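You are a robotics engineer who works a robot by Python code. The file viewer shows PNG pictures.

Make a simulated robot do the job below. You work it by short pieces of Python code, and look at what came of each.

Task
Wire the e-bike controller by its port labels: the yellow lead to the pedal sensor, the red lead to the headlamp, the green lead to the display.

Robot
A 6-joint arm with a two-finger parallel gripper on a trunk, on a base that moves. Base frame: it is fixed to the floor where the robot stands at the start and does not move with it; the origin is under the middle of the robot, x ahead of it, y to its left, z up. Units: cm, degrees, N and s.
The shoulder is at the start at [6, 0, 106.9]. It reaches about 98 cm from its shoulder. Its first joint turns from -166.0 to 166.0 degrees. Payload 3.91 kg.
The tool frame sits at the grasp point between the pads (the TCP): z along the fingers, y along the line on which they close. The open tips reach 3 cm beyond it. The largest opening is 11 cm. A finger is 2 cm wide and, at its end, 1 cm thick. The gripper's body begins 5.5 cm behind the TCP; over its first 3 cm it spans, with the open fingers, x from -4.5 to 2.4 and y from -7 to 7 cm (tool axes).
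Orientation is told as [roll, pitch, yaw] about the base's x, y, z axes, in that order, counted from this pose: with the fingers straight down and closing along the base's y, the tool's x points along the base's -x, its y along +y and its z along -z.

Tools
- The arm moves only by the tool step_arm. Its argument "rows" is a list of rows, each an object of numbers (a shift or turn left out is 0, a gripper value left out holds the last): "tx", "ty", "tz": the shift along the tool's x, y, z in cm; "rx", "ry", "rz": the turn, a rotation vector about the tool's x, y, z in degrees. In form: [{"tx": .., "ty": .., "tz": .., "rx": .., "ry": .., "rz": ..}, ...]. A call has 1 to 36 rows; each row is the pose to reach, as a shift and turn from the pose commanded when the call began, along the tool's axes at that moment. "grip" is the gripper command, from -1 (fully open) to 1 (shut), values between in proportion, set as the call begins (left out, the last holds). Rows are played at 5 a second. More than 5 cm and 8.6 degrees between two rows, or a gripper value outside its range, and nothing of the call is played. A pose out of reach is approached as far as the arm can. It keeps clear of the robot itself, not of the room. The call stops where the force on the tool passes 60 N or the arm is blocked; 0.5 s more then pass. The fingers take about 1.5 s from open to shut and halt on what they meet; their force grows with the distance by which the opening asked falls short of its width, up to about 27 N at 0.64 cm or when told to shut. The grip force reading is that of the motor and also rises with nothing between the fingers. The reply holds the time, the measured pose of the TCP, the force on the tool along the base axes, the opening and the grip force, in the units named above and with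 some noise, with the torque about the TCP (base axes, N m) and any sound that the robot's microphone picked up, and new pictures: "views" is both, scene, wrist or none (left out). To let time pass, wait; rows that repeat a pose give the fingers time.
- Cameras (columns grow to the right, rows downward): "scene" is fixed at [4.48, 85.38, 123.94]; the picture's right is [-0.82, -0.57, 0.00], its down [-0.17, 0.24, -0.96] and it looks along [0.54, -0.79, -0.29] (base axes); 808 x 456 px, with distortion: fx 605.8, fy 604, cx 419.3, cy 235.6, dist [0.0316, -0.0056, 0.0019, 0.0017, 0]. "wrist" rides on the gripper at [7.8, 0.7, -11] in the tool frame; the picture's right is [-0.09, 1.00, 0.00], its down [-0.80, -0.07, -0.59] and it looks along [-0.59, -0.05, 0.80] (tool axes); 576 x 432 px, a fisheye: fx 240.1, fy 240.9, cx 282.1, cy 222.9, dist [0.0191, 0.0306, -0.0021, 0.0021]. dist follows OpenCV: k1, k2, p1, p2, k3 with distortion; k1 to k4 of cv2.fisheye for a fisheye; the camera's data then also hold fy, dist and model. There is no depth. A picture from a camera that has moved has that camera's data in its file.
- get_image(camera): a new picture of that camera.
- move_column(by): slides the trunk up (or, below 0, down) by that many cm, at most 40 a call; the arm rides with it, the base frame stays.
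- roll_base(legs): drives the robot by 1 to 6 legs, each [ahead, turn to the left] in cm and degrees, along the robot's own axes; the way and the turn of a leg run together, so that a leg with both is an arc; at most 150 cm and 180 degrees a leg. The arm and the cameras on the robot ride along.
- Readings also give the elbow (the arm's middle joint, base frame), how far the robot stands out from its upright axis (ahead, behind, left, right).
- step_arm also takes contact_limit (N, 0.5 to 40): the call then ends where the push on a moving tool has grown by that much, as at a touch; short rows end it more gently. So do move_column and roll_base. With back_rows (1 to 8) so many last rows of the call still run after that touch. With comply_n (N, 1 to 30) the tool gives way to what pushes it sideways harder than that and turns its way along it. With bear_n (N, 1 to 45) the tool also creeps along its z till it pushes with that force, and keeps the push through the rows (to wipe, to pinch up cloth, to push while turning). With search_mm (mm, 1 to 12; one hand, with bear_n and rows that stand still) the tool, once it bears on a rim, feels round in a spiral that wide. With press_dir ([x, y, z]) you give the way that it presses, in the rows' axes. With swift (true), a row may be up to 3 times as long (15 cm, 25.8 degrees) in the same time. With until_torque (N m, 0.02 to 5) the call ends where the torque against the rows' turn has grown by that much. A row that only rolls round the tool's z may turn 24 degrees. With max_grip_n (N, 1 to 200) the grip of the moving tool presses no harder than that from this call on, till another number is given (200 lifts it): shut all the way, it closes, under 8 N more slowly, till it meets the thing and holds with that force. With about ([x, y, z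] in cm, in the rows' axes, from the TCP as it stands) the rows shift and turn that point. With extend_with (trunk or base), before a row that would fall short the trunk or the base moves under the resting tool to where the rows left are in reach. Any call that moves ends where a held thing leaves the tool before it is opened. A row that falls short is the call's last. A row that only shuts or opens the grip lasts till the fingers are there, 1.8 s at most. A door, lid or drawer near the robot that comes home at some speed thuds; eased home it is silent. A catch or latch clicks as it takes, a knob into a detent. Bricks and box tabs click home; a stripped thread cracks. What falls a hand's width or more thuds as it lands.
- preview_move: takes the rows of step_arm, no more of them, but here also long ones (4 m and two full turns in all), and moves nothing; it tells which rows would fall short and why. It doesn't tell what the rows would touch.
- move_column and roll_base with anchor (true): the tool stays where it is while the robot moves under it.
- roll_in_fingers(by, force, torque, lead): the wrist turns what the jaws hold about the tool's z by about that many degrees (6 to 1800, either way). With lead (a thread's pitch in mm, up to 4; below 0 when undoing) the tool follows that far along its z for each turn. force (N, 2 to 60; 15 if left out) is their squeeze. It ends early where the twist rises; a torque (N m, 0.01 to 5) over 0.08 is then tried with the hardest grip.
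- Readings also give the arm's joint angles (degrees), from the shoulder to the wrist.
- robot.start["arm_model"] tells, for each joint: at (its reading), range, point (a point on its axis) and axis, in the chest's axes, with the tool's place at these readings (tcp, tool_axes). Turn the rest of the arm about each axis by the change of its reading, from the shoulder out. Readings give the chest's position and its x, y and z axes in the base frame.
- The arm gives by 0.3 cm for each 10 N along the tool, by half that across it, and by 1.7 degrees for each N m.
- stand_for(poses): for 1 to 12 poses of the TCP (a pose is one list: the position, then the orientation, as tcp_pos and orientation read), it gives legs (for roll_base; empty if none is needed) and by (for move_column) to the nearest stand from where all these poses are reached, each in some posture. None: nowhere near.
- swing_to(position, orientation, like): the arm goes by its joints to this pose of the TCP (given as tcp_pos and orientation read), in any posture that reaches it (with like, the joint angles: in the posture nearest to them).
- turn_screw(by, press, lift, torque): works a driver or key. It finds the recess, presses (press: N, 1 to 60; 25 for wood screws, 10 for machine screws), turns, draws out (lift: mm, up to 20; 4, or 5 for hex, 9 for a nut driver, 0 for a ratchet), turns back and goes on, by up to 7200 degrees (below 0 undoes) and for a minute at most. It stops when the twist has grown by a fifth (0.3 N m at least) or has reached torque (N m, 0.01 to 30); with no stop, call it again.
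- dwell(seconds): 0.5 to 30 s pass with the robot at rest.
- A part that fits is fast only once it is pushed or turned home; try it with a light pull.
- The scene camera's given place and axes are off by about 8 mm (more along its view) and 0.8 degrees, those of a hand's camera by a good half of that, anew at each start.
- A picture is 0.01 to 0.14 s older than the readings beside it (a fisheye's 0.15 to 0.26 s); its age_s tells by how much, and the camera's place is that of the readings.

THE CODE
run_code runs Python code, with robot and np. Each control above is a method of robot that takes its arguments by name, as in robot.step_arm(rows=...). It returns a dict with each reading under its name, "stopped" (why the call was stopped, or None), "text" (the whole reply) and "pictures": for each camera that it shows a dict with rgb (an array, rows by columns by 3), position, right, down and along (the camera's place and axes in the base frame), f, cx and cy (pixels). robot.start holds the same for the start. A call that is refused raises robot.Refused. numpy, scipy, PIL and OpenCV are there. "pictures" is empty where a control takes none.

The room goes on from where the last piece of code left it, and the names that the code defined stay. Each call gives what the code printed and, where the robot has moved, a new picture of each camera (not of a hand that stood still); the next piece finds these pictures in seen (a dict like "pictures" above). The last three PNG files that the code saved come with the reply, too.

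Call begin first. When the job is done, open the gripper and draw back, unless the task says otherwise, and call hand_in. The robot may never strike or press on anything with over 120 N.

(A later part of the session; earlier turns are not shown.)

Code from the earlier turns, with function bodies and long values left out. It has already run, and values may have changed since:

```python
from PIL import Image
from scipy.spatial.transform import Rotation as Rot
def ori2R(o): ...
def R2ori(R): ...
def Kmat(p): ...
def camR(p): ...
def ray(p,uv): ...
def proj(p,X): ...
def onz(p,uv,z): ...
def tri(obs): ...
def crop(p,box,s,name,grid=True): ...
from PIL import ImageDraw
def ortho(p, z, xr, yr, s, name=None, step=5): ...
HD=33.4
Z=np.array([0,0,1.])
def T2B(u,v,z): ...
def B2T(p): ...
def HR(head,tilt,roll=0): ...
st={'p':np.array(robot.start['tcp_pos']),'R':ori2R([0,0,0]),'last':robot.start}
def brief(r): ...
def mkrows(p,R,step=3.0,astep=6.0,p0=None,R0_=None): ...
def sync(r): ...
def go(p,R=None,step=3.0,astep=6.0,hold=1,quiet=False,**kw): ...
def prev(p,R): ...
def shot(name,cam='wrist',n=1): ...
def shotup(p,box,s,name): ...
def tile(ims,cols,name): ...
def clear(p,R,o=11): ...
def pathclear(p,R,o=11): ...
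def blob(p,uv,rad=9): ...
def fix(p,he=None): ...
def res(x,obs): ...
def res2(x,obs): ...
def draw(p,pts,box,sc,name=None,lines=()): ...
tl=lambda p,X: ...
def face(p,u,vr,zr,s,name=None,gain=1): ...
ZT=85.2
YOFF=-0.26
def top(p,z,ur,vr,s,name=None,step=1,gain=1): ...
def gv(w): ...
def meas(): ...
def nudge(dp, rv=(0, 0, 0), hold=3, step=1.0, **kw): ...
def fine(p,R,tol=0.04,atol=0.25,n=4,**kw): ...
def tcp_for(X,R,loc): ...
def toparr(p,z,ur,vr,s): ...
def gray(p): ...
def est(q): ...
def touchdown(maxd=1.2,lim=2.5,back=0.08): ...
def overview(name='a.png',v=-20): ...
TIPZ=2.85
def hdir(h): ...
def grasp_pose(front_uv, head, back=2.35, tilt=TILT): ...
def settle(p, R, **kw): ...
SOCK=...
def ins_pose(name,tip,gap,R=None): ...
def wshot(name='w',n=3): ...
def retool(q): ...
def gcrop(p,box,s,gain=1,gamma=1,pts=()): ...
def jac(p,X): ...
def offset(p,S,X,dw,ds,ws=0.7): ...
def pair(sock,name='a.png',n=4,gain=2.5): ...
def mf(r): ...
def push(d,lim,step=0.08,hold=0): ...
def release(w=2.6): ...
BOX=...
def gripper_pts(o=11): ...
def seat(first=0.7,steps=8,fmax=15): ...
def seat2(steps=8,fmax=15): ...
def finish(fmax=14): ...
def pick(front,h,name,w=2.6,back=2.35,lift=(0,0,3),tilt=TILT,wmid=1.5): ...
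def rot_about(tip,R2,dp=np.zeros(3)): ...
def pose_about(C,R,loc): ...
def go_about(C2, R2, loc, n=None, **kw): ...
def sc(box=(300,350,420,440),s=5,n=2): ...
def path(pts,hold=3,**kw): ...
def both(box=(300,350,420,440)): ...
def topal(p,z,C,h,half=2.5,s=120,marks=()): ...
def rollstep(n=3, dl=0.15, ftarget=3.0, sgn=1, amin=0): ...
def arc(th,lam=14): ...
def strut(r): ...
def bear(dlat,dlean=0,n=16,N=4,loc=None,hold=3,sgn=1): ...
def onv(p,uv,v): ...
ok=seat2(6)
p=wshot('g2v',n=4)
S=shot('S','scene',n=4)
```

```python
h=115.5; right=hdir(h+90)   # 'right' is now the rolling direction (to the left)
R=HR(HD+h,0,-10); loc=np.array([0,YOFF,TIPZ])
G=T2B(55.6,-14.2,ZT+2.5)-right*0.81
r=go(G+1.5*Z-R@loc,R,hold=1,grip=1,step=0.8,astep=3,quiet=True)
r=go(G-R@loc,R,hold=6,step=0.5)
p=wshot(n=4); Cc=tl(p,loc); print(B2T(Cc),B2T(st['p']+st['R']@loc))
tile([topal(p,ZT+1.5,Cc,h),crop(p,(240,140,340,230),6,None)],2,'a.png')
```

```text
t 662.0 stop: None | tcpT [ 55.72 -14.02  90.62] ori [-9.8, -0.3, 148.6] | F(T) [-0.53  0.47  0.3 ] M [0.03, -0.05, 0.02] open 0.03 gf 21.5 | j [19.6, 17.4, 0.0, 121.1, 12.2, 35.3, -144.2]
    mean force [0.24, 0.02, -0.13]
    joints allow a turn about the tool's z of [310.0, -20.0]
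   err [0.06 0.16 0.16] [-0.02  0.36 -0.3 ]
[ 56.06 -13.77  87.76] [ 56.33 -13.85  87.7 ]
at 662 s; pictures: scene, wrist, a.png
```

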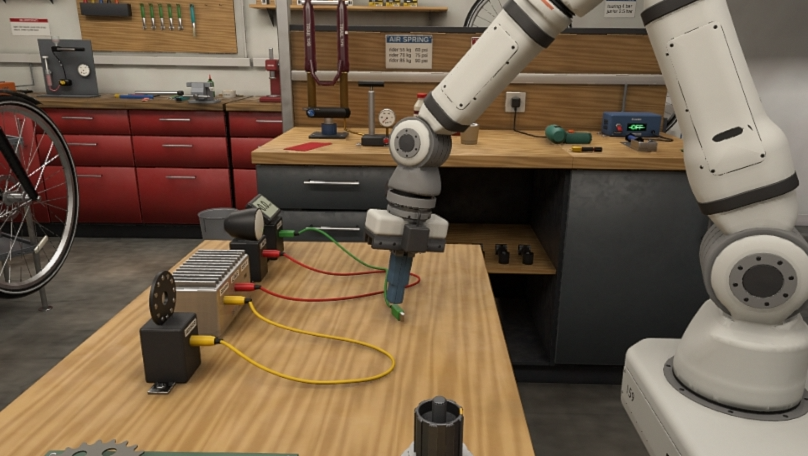

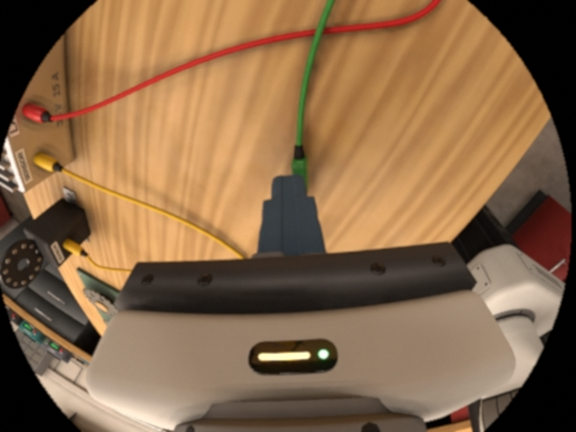

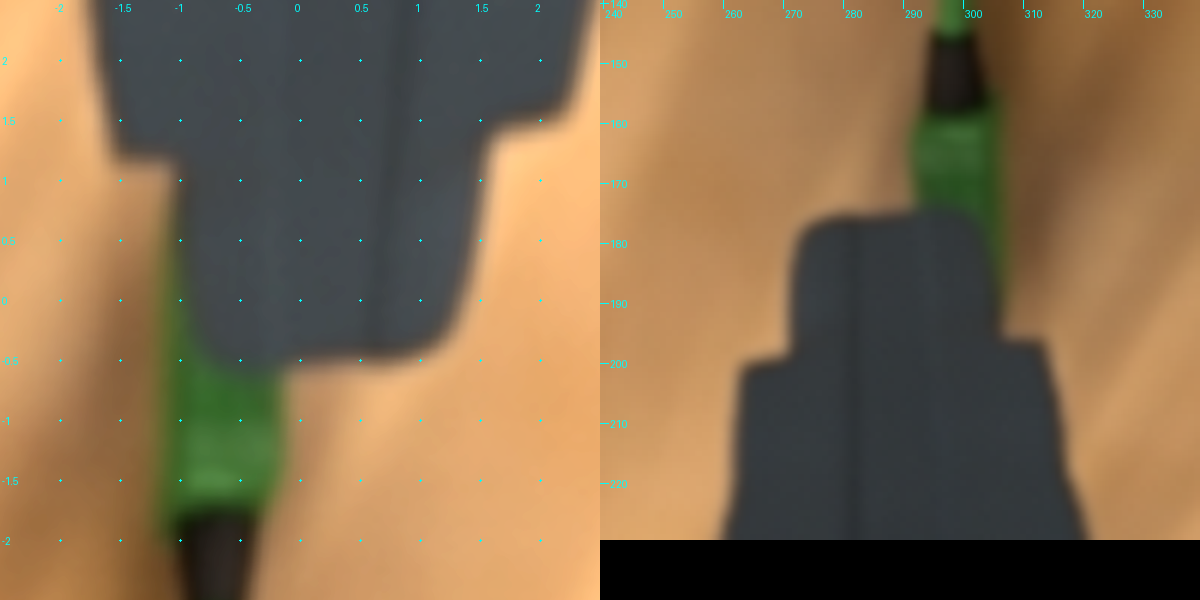

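```python
BX=(355,275,445,345)
r=nudge(-right*0.18-0.2*hdir(h)-0.4*Z,hold=2,step=0.3,contact_limit=3)
touchdown(1.2,2.0,0.0)
r=bear(0,n=3,sgn=-1); ims=[both(BX)]
r=bear(0.7,n=18,sgn=-1); ims.append(both(BX))
r=bear(0.5,10,n=18,sgn=-1); ims.append(both(BX))
tile(ims,3,'a.png')
```

```text
t 665.1 stop: stopped in row 8: the force on the tool changed by as much as was asked; the commanded pose now lies on the row's line, as far along as the tool got | tcpT [ 55.89 -13.96  89.64] ori [-9.8, -0.3, 148.6] | F(T) [ 0.25 -0.89  1.1 ] M [0.01, -0.01, -0.01] open 0.03 gf 21.1 | j [19.6, 18.6, 0.0, 121.0, 12.5, 34.1, -144.6]
    joints allow a turn about the tool's z of [310.0, -20.0]
    stopped in row 8 the force on the tool changed by as much as was asked; the commanded pose now lies on the row's line, as far along as the tool got
   err [-0.02  0.32  0.78] [-0.02  0.36 -0.3 ]
touchdown z 89.64 F [0.2  0.17 0.82]
None [ 55.89 -13.96  89.63] [-9.8, -0.2, 148.6] {}
    force 3.7 strut 3
None [ 55.29 -14.42  89.88] [-9.9, -0.2, 148.5] {}
    force 4.2 strut -16
None [ 55.24 -14.42  89.9 ] [0.1, -0.1, 148.7] {}
    force 3.6 strut 3
at 676 s; pictures: scene, wrist, a.png
```

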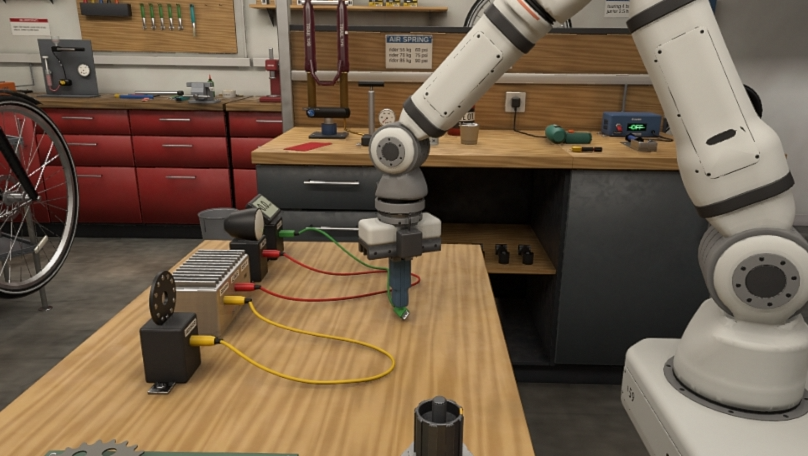

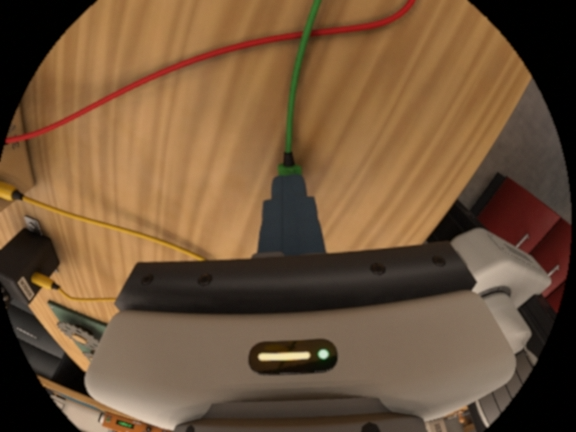

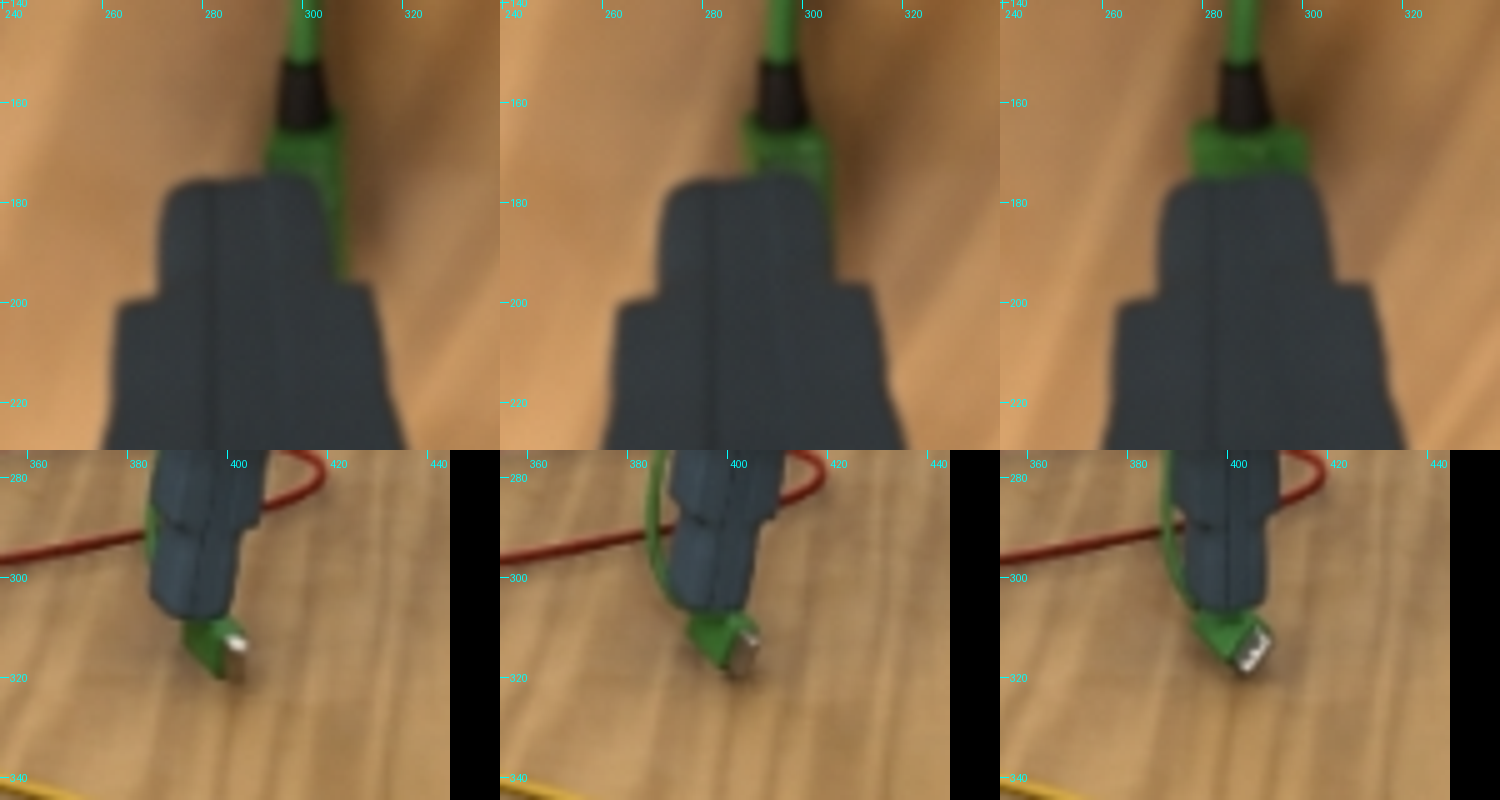

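```python
ims=[]
r=bear(0.55,n=16,N=2,hold=10,sgn=-1); ims.append(both(BX))
r=bear(0.0,n=3,N=3,hold=8,sgn=-1); ims.append(both(BX))
if r['tcp_pos'][2]<89.25:
    r=path([st['p']+0.45*Z*t for t in np.linspace(0,1,7)[1:]],hold=6); ims.append(both(BX))
tile(ims,3,'a.png')
```

```text
None [ 54.9  -14.58  89.17] [0.0, -0.1, 148.7] {}
    force 0.6 strut 10
None [ 54.88 -14.68  89.  ] [0.0, -0.1, 148.7] {}
    force 2.4 strut 6
[ 54.71 -14.69  89.37] F [0.03 0.06 0.13] open 0.03
at 686 s; pictures: scene, wrist, a.png
```

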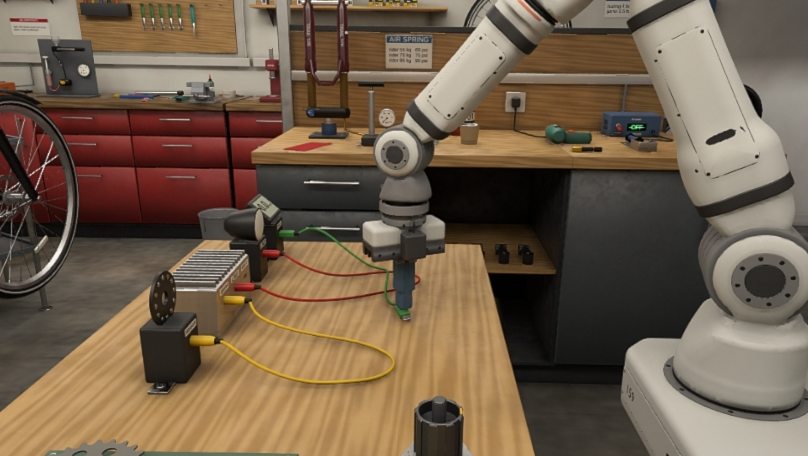

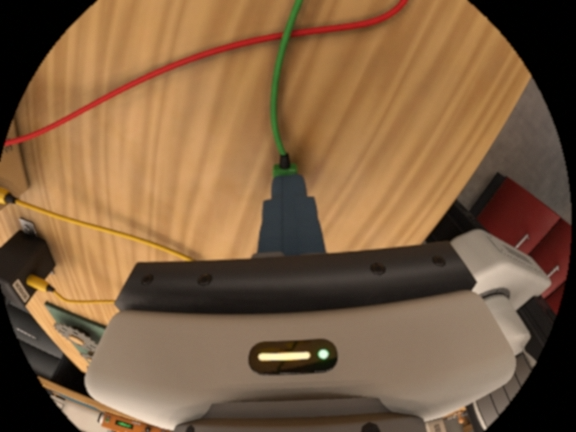

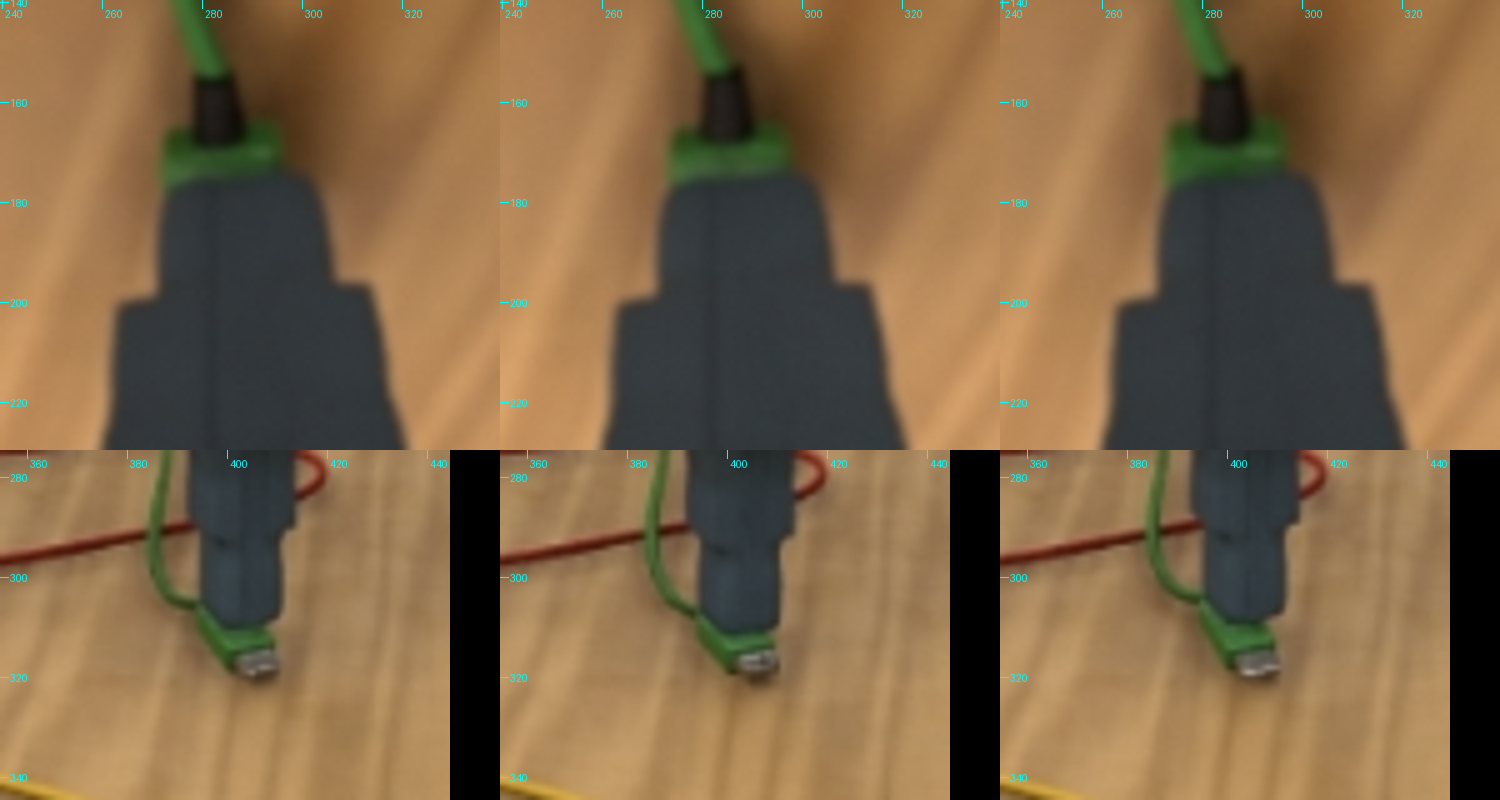

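```python
ims=[]
for dz in(0.25,0.4):
    r=path([st['p']+dz*Z*t for t in np.linspace(0,1,5)[1:]],hold=6); ims.append(both(BX))
tile(ims,3,'a.png')
```

```text
[ 54.77 -14.71  89.61] F [-0.01  0.07  0.  ] open 0.03
[ 54.89 -14.63  90.1 ] F [ 0.   -0.14 -0.1 ] open 0.03
at 691 s; pictures: scene, wrist, a.png
```

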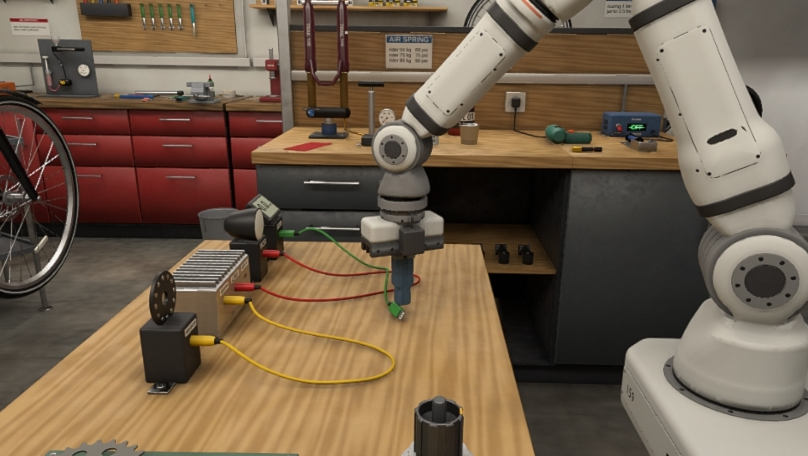

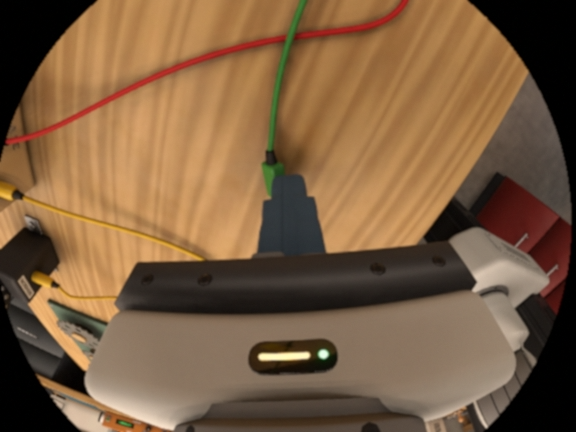

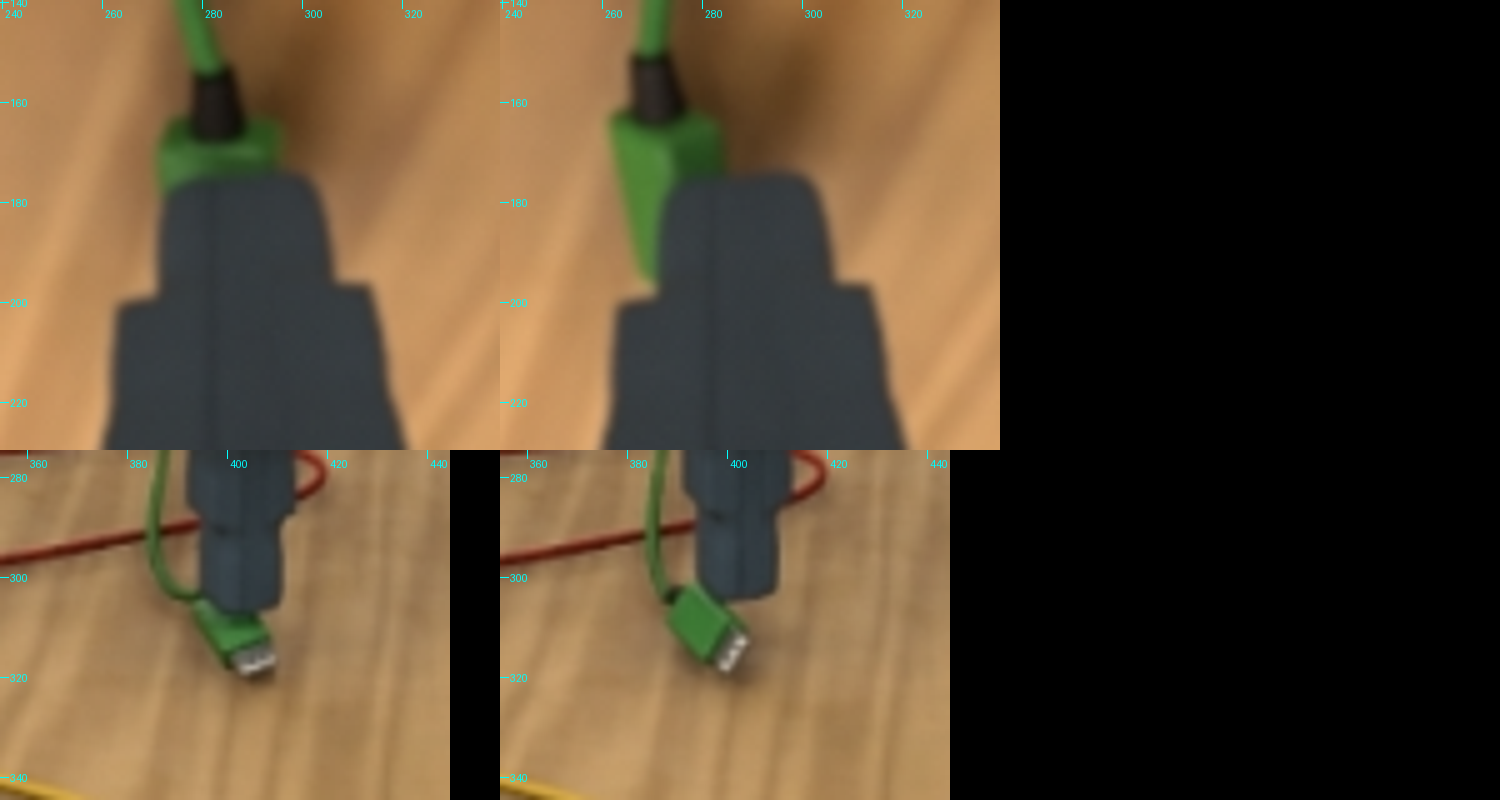

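```python
r=nudge(1.0*Z,hold=2,step=0.25)
r=nudge(-right*1.0,hold=2,step=0.4)
r=go(st['p'],grip=gv(2.6),hold=5,quiet=True)
p=wshot(n=4); Cc=tl(p,loc); print(B2T(Cc),B2T(st['p']+st['R']@loc))
tile([topal(p,ZT+1.6,Cc,h),crop(p,(240,140,340,230),6,None),sc(BX,7,4)],3,'a.png')
```

```text
[ 55.76 -14.43  88.02] [ 55.91 -14.28  88.18]
at 695 s; pictures: scene, wrist, a.png
```

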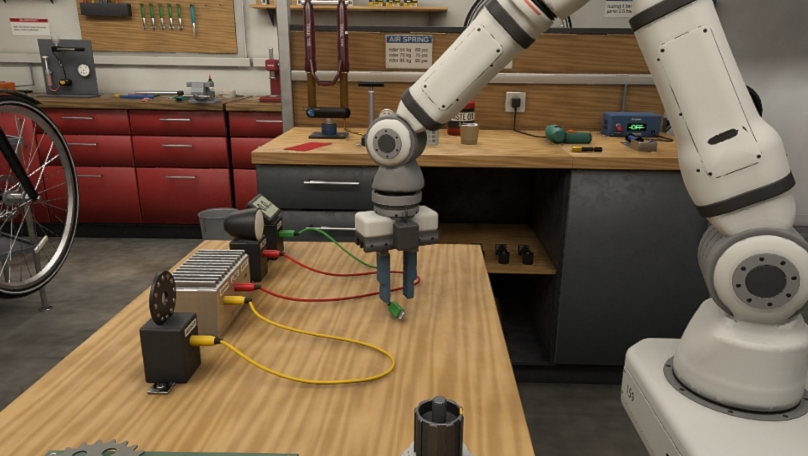

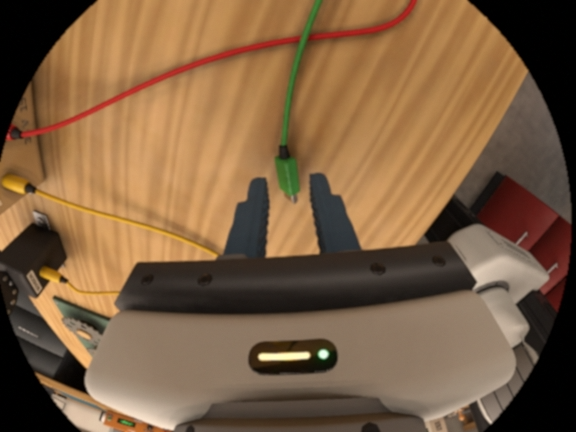

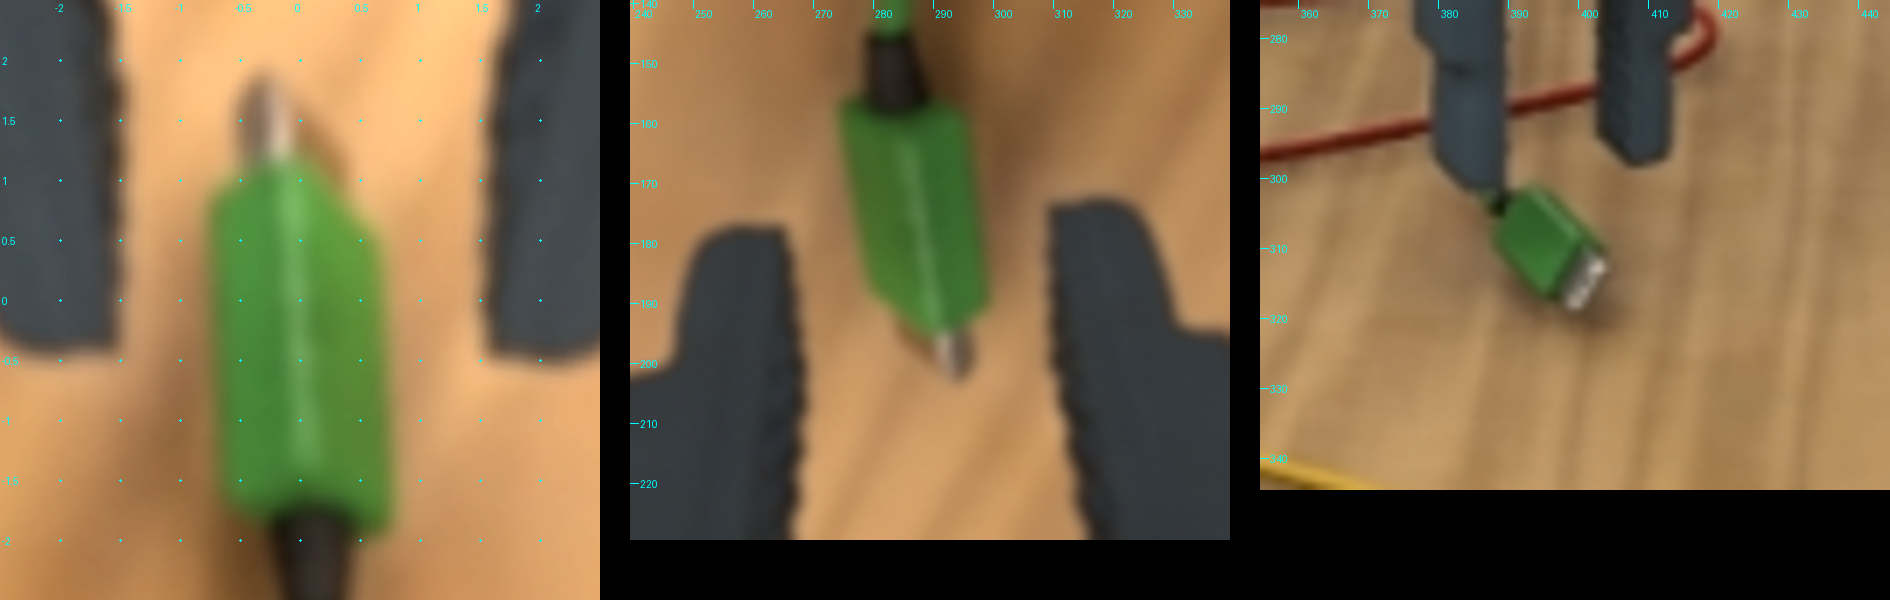

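```python
print(st, B2T(st['p']))
```

```text
{'p': array([54.4 , 18.64, 91.03]), 'R': array([[ 0.86, -0.52, -0.  ],
       [-0.52, -0.86,  0.  ],
       [-0.  , -0.  , -1.  ]]), 'last': {'stopped': None, 'text': "t: 695.2\ntcp_pos: [54.42, 18.85, 90.85]\norientation: [0.1, -0.1, 148.7]\nwrist_force: [-0.3, -0.2, -0.3]\nmean force: [0.04, 0.06, -0.18]\nmoment: [-0.01, 0.0, 0.04]\nopening: 2.58\ngripper_force: 0.2\njoint angles: [16.7, 19.8, 0.0, 115.9, 0.0, 44.5, -131.7]\nelbow: [27.03, 10.29, 135.13]\njoints allow a turn about the tool's z of: [300.0, -40.0]\ntrunk travel left (down, up): [-41.4, 19.6]\nrobot x, y, heading: [5.82, 2.58, 33.8]\nstands out: [55.8, 26.0, 26.3, 26.3]\nchest position: [5.73, 2.23, 99.0]\nchest axes: [[0.8332, 0.553, -0.0001], [-0.553, 0.8332, 0.0], [0.0001, 0.0001, 1.0]]", 't': 695.2, 'tcp_pos': [54.42, 18.85, 90.85], 'orientation': [0.1, -0.1, 148.7], 'wrist_force': [-0.3, -0.2, -0.3], 'mean force': [0.04, 0.06, -0.18], 'moment': [-0.01, 0.0, 0.04], 'opening': 2.58, 'gripper_force': 0.2, 'joint angles': [16.7, 19.8, 0.0, 115.9, 0.0, 44.5, -131.7], 'elbow': [27.03, 10.29, 135.13], "joints allow a turn about the tool's z of": [300.0, -40.0], 'trunk travel left (down, up)': [-41.4, 19.6], 'robot x, y, heading': [5.82, 2.58, 33.8], 'stands out': [55.8, 26.0, 26.3, 26.3], 'chest position': [5.73, 2.23, 99.0], 'chest axes': [[0.8332, 0.553, -0.0001], [-0.553, 0.8332, 0.0], [0.0001, 0.0001, 1.0]], 'pictures': {}}, 'a': np.float64(47.61457844598622)} [ 55.67 -14.39  91.03]
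at 695 s; pictures: none, as the robot has not moved
```

```python
print(BOX, SOCK)
p=wshot('w0',n=3); S=shot('S','scene',n=3)
Image.fromarray(p['rgb']).resize((1152,864),Image.LANCZOS).save('a.png')
Image.fromarray(S['rgb']).resize((1616,912),Image.LANCZOS).save('b.png')
both(BX).save('c.png')
```

```text
[((79.3, -21.3, 85.2), (90, -6.2, 93.3)), ((79.3, 0.7, 85.2), (86, 5.6, 92.3)), ((81, 0.4, 85.2), (84, 6, 99)), ((79.3, -31.9, 85.2), (87, -26.5, 98)), ((79.5, -44.8, 85.2), (87, -37.3, 94.3)), ((46, 26, 85.2), (56, 37, 102)), ((74.5, 2.5, 88.5), (79.3, 3.9, 90.2)), ((74.5, -9.7, 88.5), (79.3, -8.2, 90.2)), ((74.8, -30, 88.5), (79.3, -28.5, 90.2)), ((74.8, -14.6, 88.5), (79.3, -13, 90.2)), ((82, -44.8, 85.2), (87, -37.3, 97.5)), ((75, -41.9, 88.5), (79.5, -40.1, 90.2))] {'sen': array([79.3 ,  3.17, 89.5 ]), 'cS': array([79.32, -8.96, 89.55]), 'cL': array([ 79.3 , -13.81,  89.55]), 'cD': array([ 79.28, -18.65,  89.55]), 'lamp': array([ 79.45, -29.22,  89.55]), 'disp': array([ 79.55, -40.97,  89.55])}
at 695 s; pictures: a.png, b.png, c.png
```

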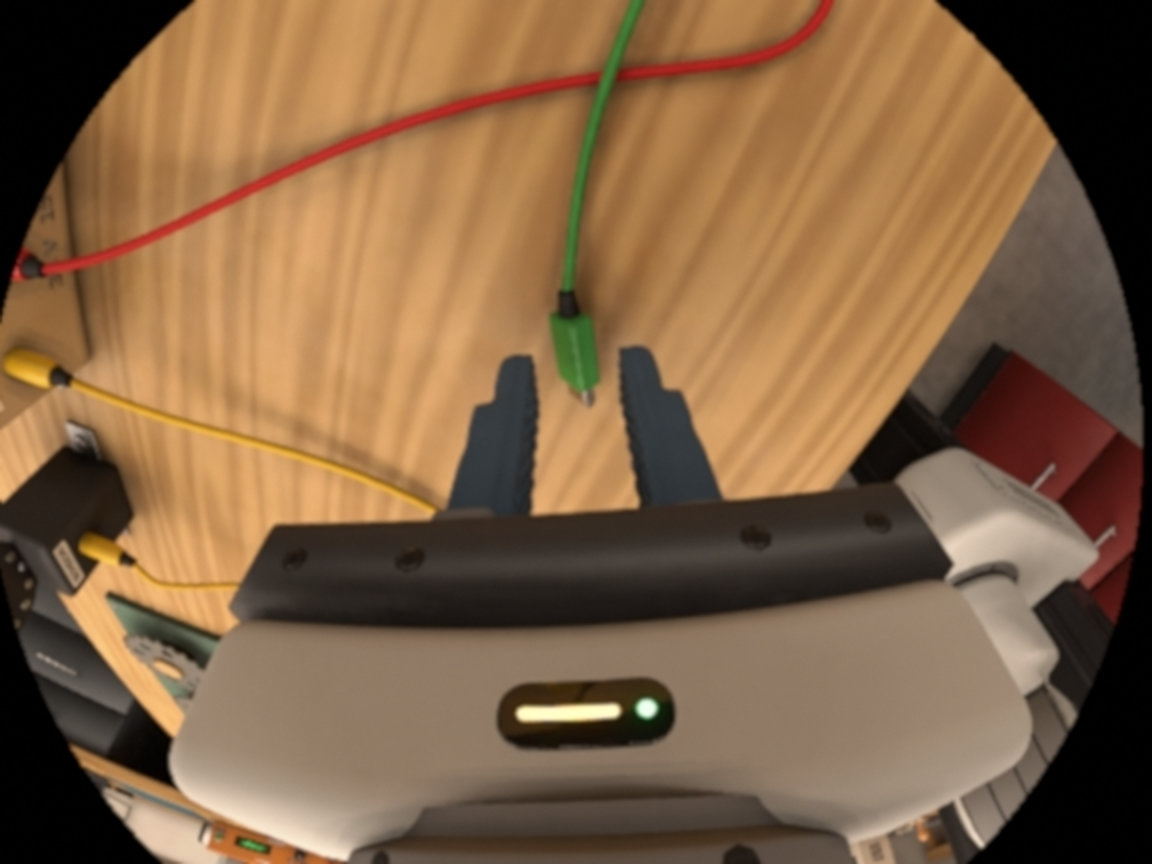

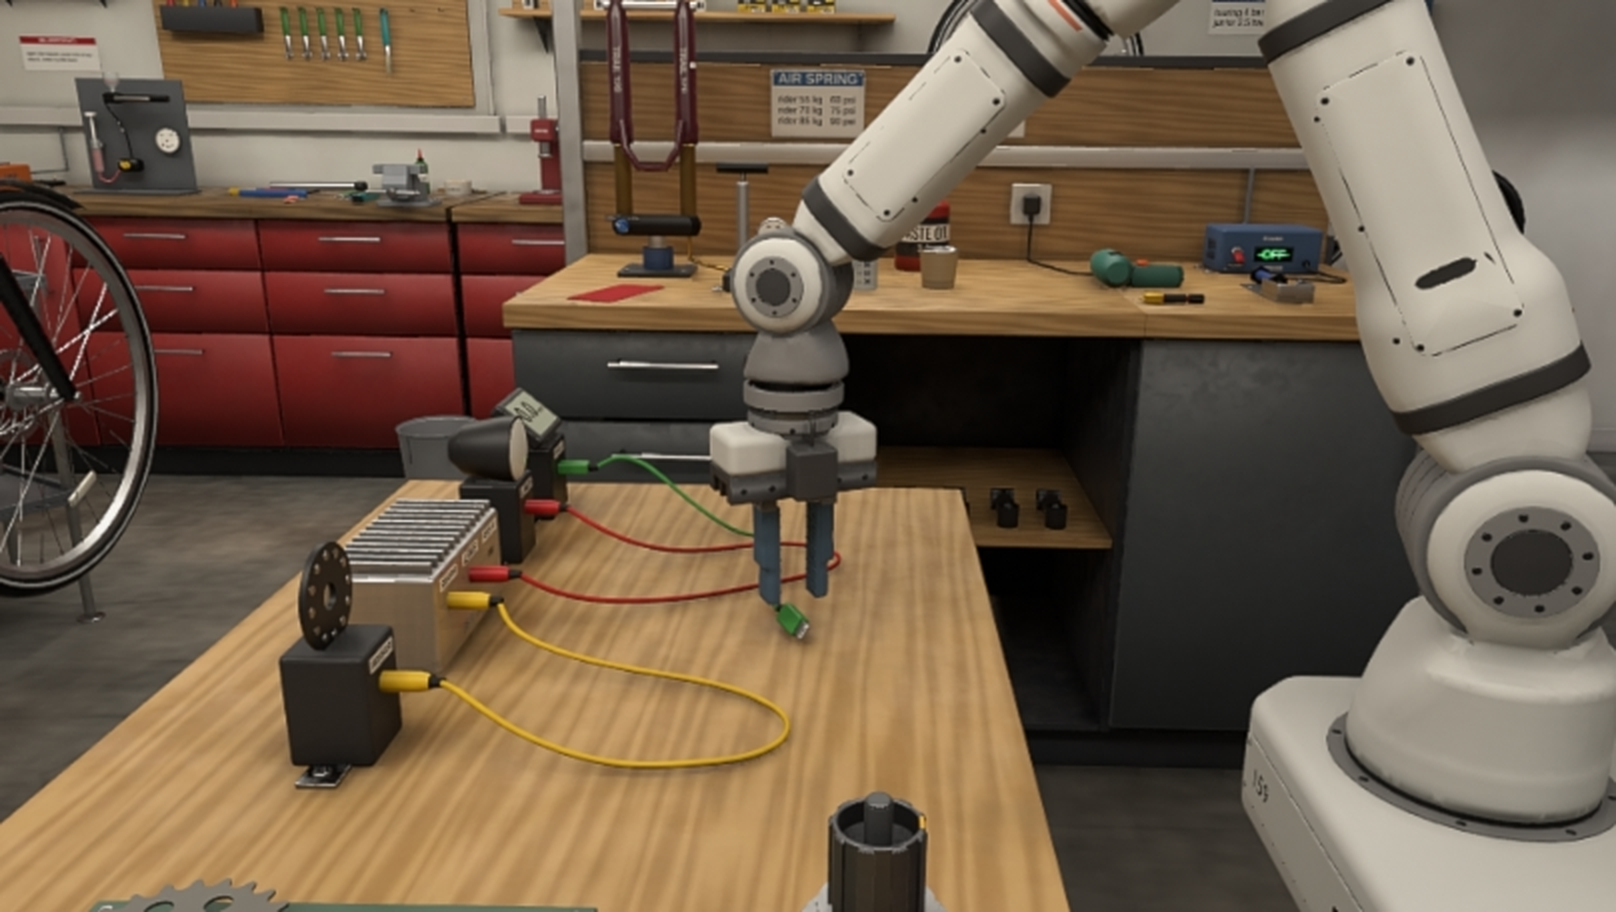

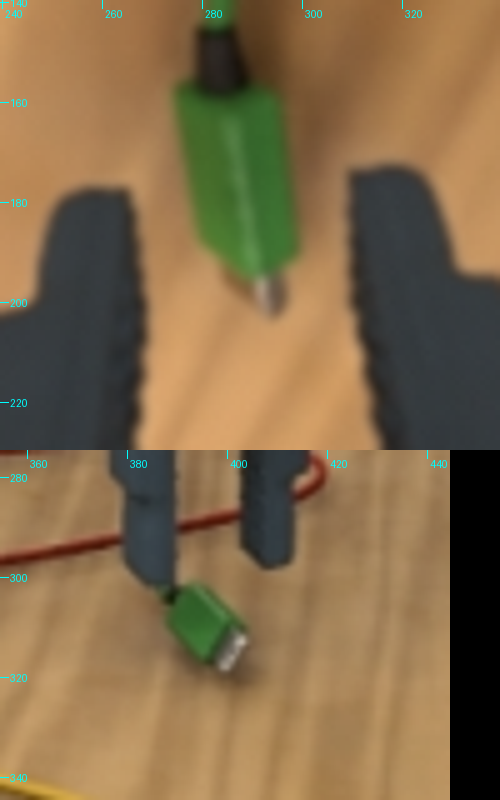

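```python
from scipy.optimize import least_squares, minimize
def plugR(hd,pitch,roll):
    # columns: forward, wide axis (left when flat), thin axis (up when flat); roll=0 flat, + lifts the left side; pitch + = nose up
    f=hdir(hd); l=hdir(hd+90); R0=np.c_[f,l,Z]
    return R0@Rot.from_euler('YX',[-pitch,roll],degrees=True).as_matrix()
def boxpts(L=2.6,W=1.5,T=0.92,bev=0.08):
    P=[]
    for a in(-1,1):
        for b in(-1,1):
            for c in(-1,1):
                P+= [(a*L/2,b*(W/2-bev),c*(T/2-bev)),(a*(L/2-bev),b*W/2,c*(T/2-bev)),(a*(L/2-bev),b*(W/2-bev),c*T/2)]
    return np.array(P)
def green(p):
    a=p['rgb'].astype(float); return (a[...,1]-a[...,0])/(a[...,1]+a[...,0]+1)
def sil(uv,box):
    from scipy.spatial import ConvexHull
    H=ConvexHull(uv); yy,xx=np.mgrid[box[1]:box[3],box[0]:box[2]]
    d=np.max(H.equations[:,0,None,None]*xx+H.equations[:,1,None,None]*yy+H.equations[:,2,None,None],0)
    return 1/(1+np.exp(np.clip(d/0.5,-30,30)))
g=green(p); print(g[175,280],g[175,293],g[175,305],g[150,283]); gs=green(S); print(gs[308,394],gs[330,380])
def fitplug(views,x0,show='a.png'):
    # views: (pic, box, free offset?)
    M=[np.clip((green(q)[b[1]:b[3],b[0]:b[2]]+0.10)/0.27,0,1) for q,b,_ in views]
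    def pts(x,P=None): return T2B(*x[:3])+(boxpts() if P is None else P)@plugR(*x[3:6]).T
    def res(x):
        o=[];k=6
        for (q,b,fr),m in zip(views,M):
            uv=proj(q,pts(x))
            if fr: uv=uv+x[k:k+2]; k+=2
            o.append((sil(uv,b)-m).ravel())
        return np.concatenate(o)
    x0=np.r_[x0,np.zeros(2*sum(v[2] for v in views))]
    s=least_squares(res,x0,x_scale=[.1,.1,.1,2,2,2]+[1]*(len(x0)-6),diff_step=None); x=s.x
    ims=[];k=6
    C=np.array([(a*1.3,b*.75,c*.46) for a in(-1,1) for b in(-1,1) for c in(-1,1)]); Tg=np.array([(1.3+.45+a*.45,b*.45,c*.15) for a in(-1,1) for b in(-1,1) for c in(-1,1)])
    for q,b,fr in views:
        sc_=int(600/(b[3]-b[1])); im=crop(q,b,sc_,None); d=ImageDraw.Draw(im)
        for P in(C,Tg):
            uv=proj(q,pts(x,P))+(x[k:k+2] if fr else 0); uv=(uv-b[:2]+.5)*sc_
            for i in range(8):
                for j in(1,2,4):
                    if i<i^j: d.line([*uv[i],*uv[i^j]],fill=(255,255,0))
        if fr:k+=2
        ims.append(im)
    tile(ims,len(ims),show); print('fit',np.round(x,2),'cost',round(s.cost,1),'lowest',round(pts(x)[:,2].min()-ZT,2)); return x
x=fitplug([(p,(265,150,306,210),0),(S,(382,296,410,324),1)],[55.8,-14.5,ZT+1,119,-8,55])
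```

```text
0.20555555555555555 0.30246913580246915 -0.14453125 -0.07058823529411765
0.3310344827586207 -0.11746987951807229
fit [ 55.85 -14.58  86.15 117.82   0.29  59.45  -1.47  -5.65] cost 20.6 lowest 0.11
at 695 s; pictures: a.png
```

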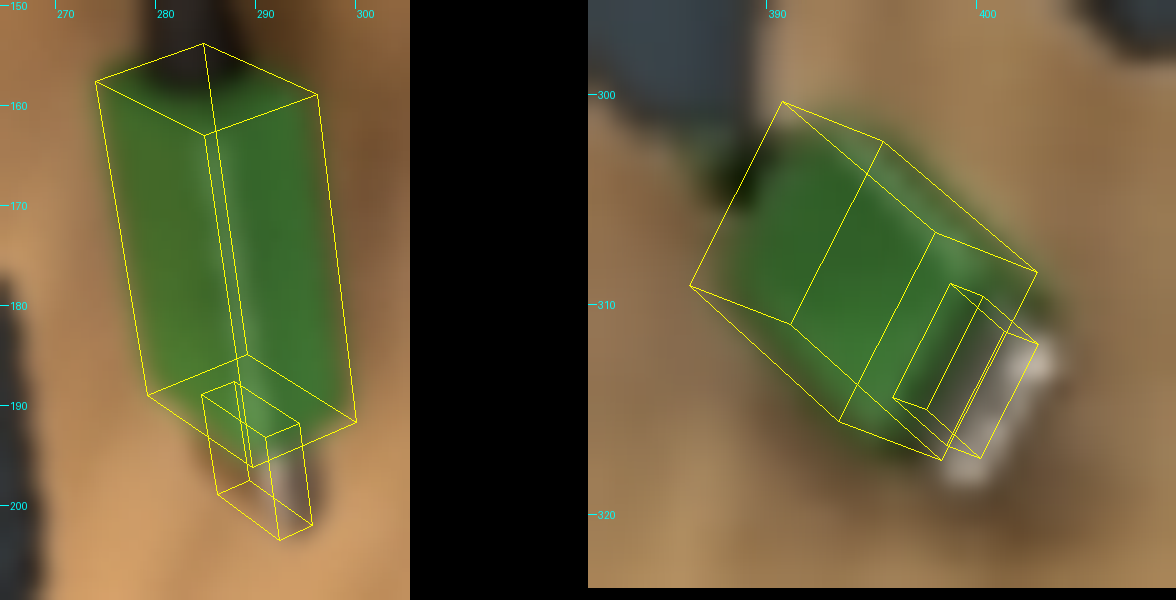

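```python
h=118.5; rt=hdir(h-90); right=rt
def HL(head,tilt,lean): return Rot.from_rotvec(hdir(head)*lean,degrees=True).as_matrix()@HR(HD+head,tilt)
PC=T2B(x[0],x[1],ZT)
def rloc(o): return np.array([1,YOFF-o/2,TIPZ])
R1=HL(h,10,20); o=2.58
E=PC-1.0*hdir(h)+1.15*rt+0.40*Z    # right pad's rear tip corner
p1=E-R1@rloc(o); print(clear(p1,R1,o),B2T(p1))
r=go(p1+2.3*Z+0.3*rt,R1,hold=3,step=0.6,astep=3)
r=go(p1+0.6*Z,R1,hold=3,step=0.3,contact_limit=3)
both(BX).save('a.png')
p=wshot('w1',n=3); S=shot('S','scene',n=3)
x1=fitplug([(p,(262,160,310,225),0)],x[:6],'b.png')
```

```text
(0.06, 8.69) [ 56.72 -14.68  88.93]
t 697.5 stop: None | tcpT [ 56.99 -14.39  91.25] ori [20.3, -9.2, 148.0] | F(T) [-0.5  -0.03  0.1 ] M [-0.02, -0.03, -0.05] open 2.58 gf 0.0 | j [13.9, 30.7, 0.0, 99.8, -6.0, 71.1, -127.0]
    mean force [-0.13, 0.33, 0.25]
    joints allow a turn about the tool's z of [300.0, -40.0]
   err [0.   0.15 0.02] [-0.11 -0.15 -0.45]
t 699.5 stop: None | tcpT [ 56.75 -14.58  89.47] ori [20.3, -9.2, 148.0] | F(T) [-0.28 -0.06  0.6 ] M [-0.03, 0.01, 0.05] open 2.58 gf 0.0 | j [14.1, 31.9, 0.0, 101.0, -6.2, 68.7, -127.0]
    mean force [-0.1, -0.26, -0.04]
    joints allow a turn about the tool's z of [300.0, -40.0]
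   err [ 0.02  0.11 -0.06] [-0.11 -0.15 -0.45]
fit [ 55.92 -14.54  86.14 118.97  -3.65  52.41] cost 46.2 lowest 0.04
at 700 s; pictures: scene, wrist, a.png, b.png
```

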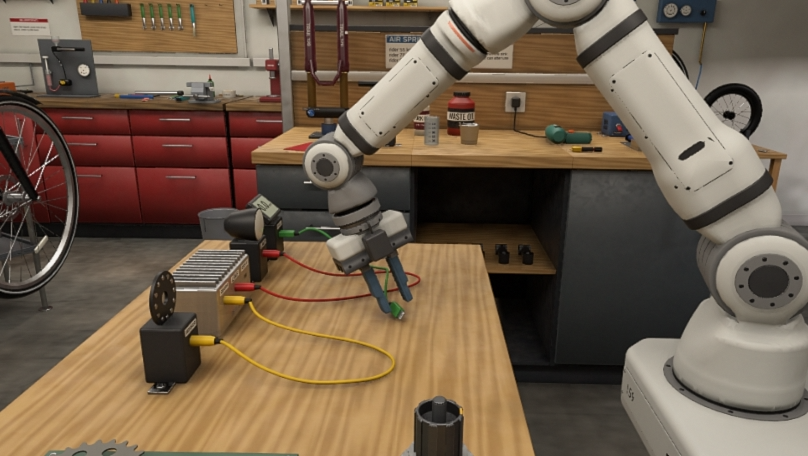

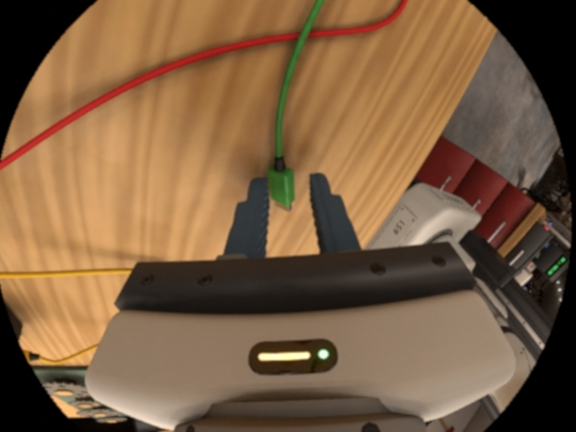

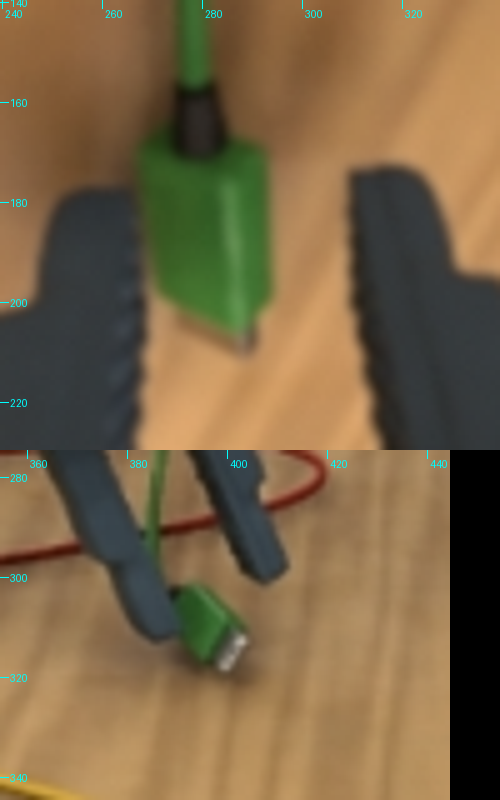

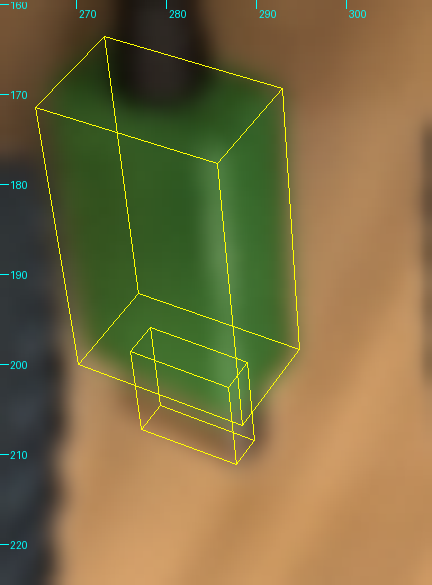

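```python
r=touchdown(1.0,2.0,0.02)
print('pad edge height',(st['p']+st['R']@rloc(2.58))[2]-ZT)
both(BX).save('a.png')
p=wshot('w2',n=3); S=shot('S','scene',n=3)
x2=fitplug([(p,(262,165,310,230),0),(S,(382,296,410,324),1)],x[:6],'b.png')
def intool(x,p):
    Rp=plugR(*x[3:6]); C=T2B(*x[:3]); 
    for nm,(b,c) in dict(A=(1,1),B=(1,-1),C=(-1,-1),D=(-1,1)).items():
        o=[]
        for a in(-1,1):
            X=C+Rp@np.array([a*1.3,b*.75,c*.46]); q=p['R'].T@(X-p['tcp']); o.append(np.round([q[0],q[1]-YOFF,TIPZ-q[2],X[2]-ZT],2))
        print(nm,'rear (x,y,depth,height)',o[0],'front',o[1])
intool(x2,p)
```

```text
t 702.0 stop: stopped in row 10: the force on the tool changed by as much as was asked; the commanded pose now lies on the row's line, as far along as the tool got | tcpT [ 56.76 -14.47  88.71] ori [20.3, -9.2, 148.0] | F(T) [ 0.03 -0.5   1.3 ] M [0.02, 0.05, 0.02] open 2.58 gf 0.1 | j [14.1, 32.6, 0.0, 101.2, -6.2, 67.8, -126.9]
    joints allow a turn about the tool's z of [300.0, -40.0]
    stopped in row 10 the force on the tool changed by as much as was asked; the commanded pose now lies on the row's line, as far along as the tool got
   err [0.04 0.22 0.18] [-0.11 -0.15 -0.45]
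touchdown z 88.87 F [-0.03  0.26 -0.21]
pad edge height 0.1992556182434413
fit [ 55.93 -14.62  86.28 119.57  -3.28  54.35  -1.94  -4.71] cost 97.9 lowest 0.18
A rear (x,y,depth,height) [1.15 0.11 1.31 2.03] front [-1.38  0.12  0.71  1.88]
B rear (x,y,depth,height) [1.33 0.63 0.57 1.5 ] front [-1.2   0.64 -0.03  1.35]
C rear (x,y,depth,height) [ 1.52 -0.61 -0.25  0.28] front [-1.01 -0.6  -0.85  0.13]
D rear (x,y,depth,height) [ 1.34 -1.13  0.49  0.82] front [-1.19 -1.12 -0.11  0.67]
at 703 s; pictures: scene, wrist, a.png, b.png
```

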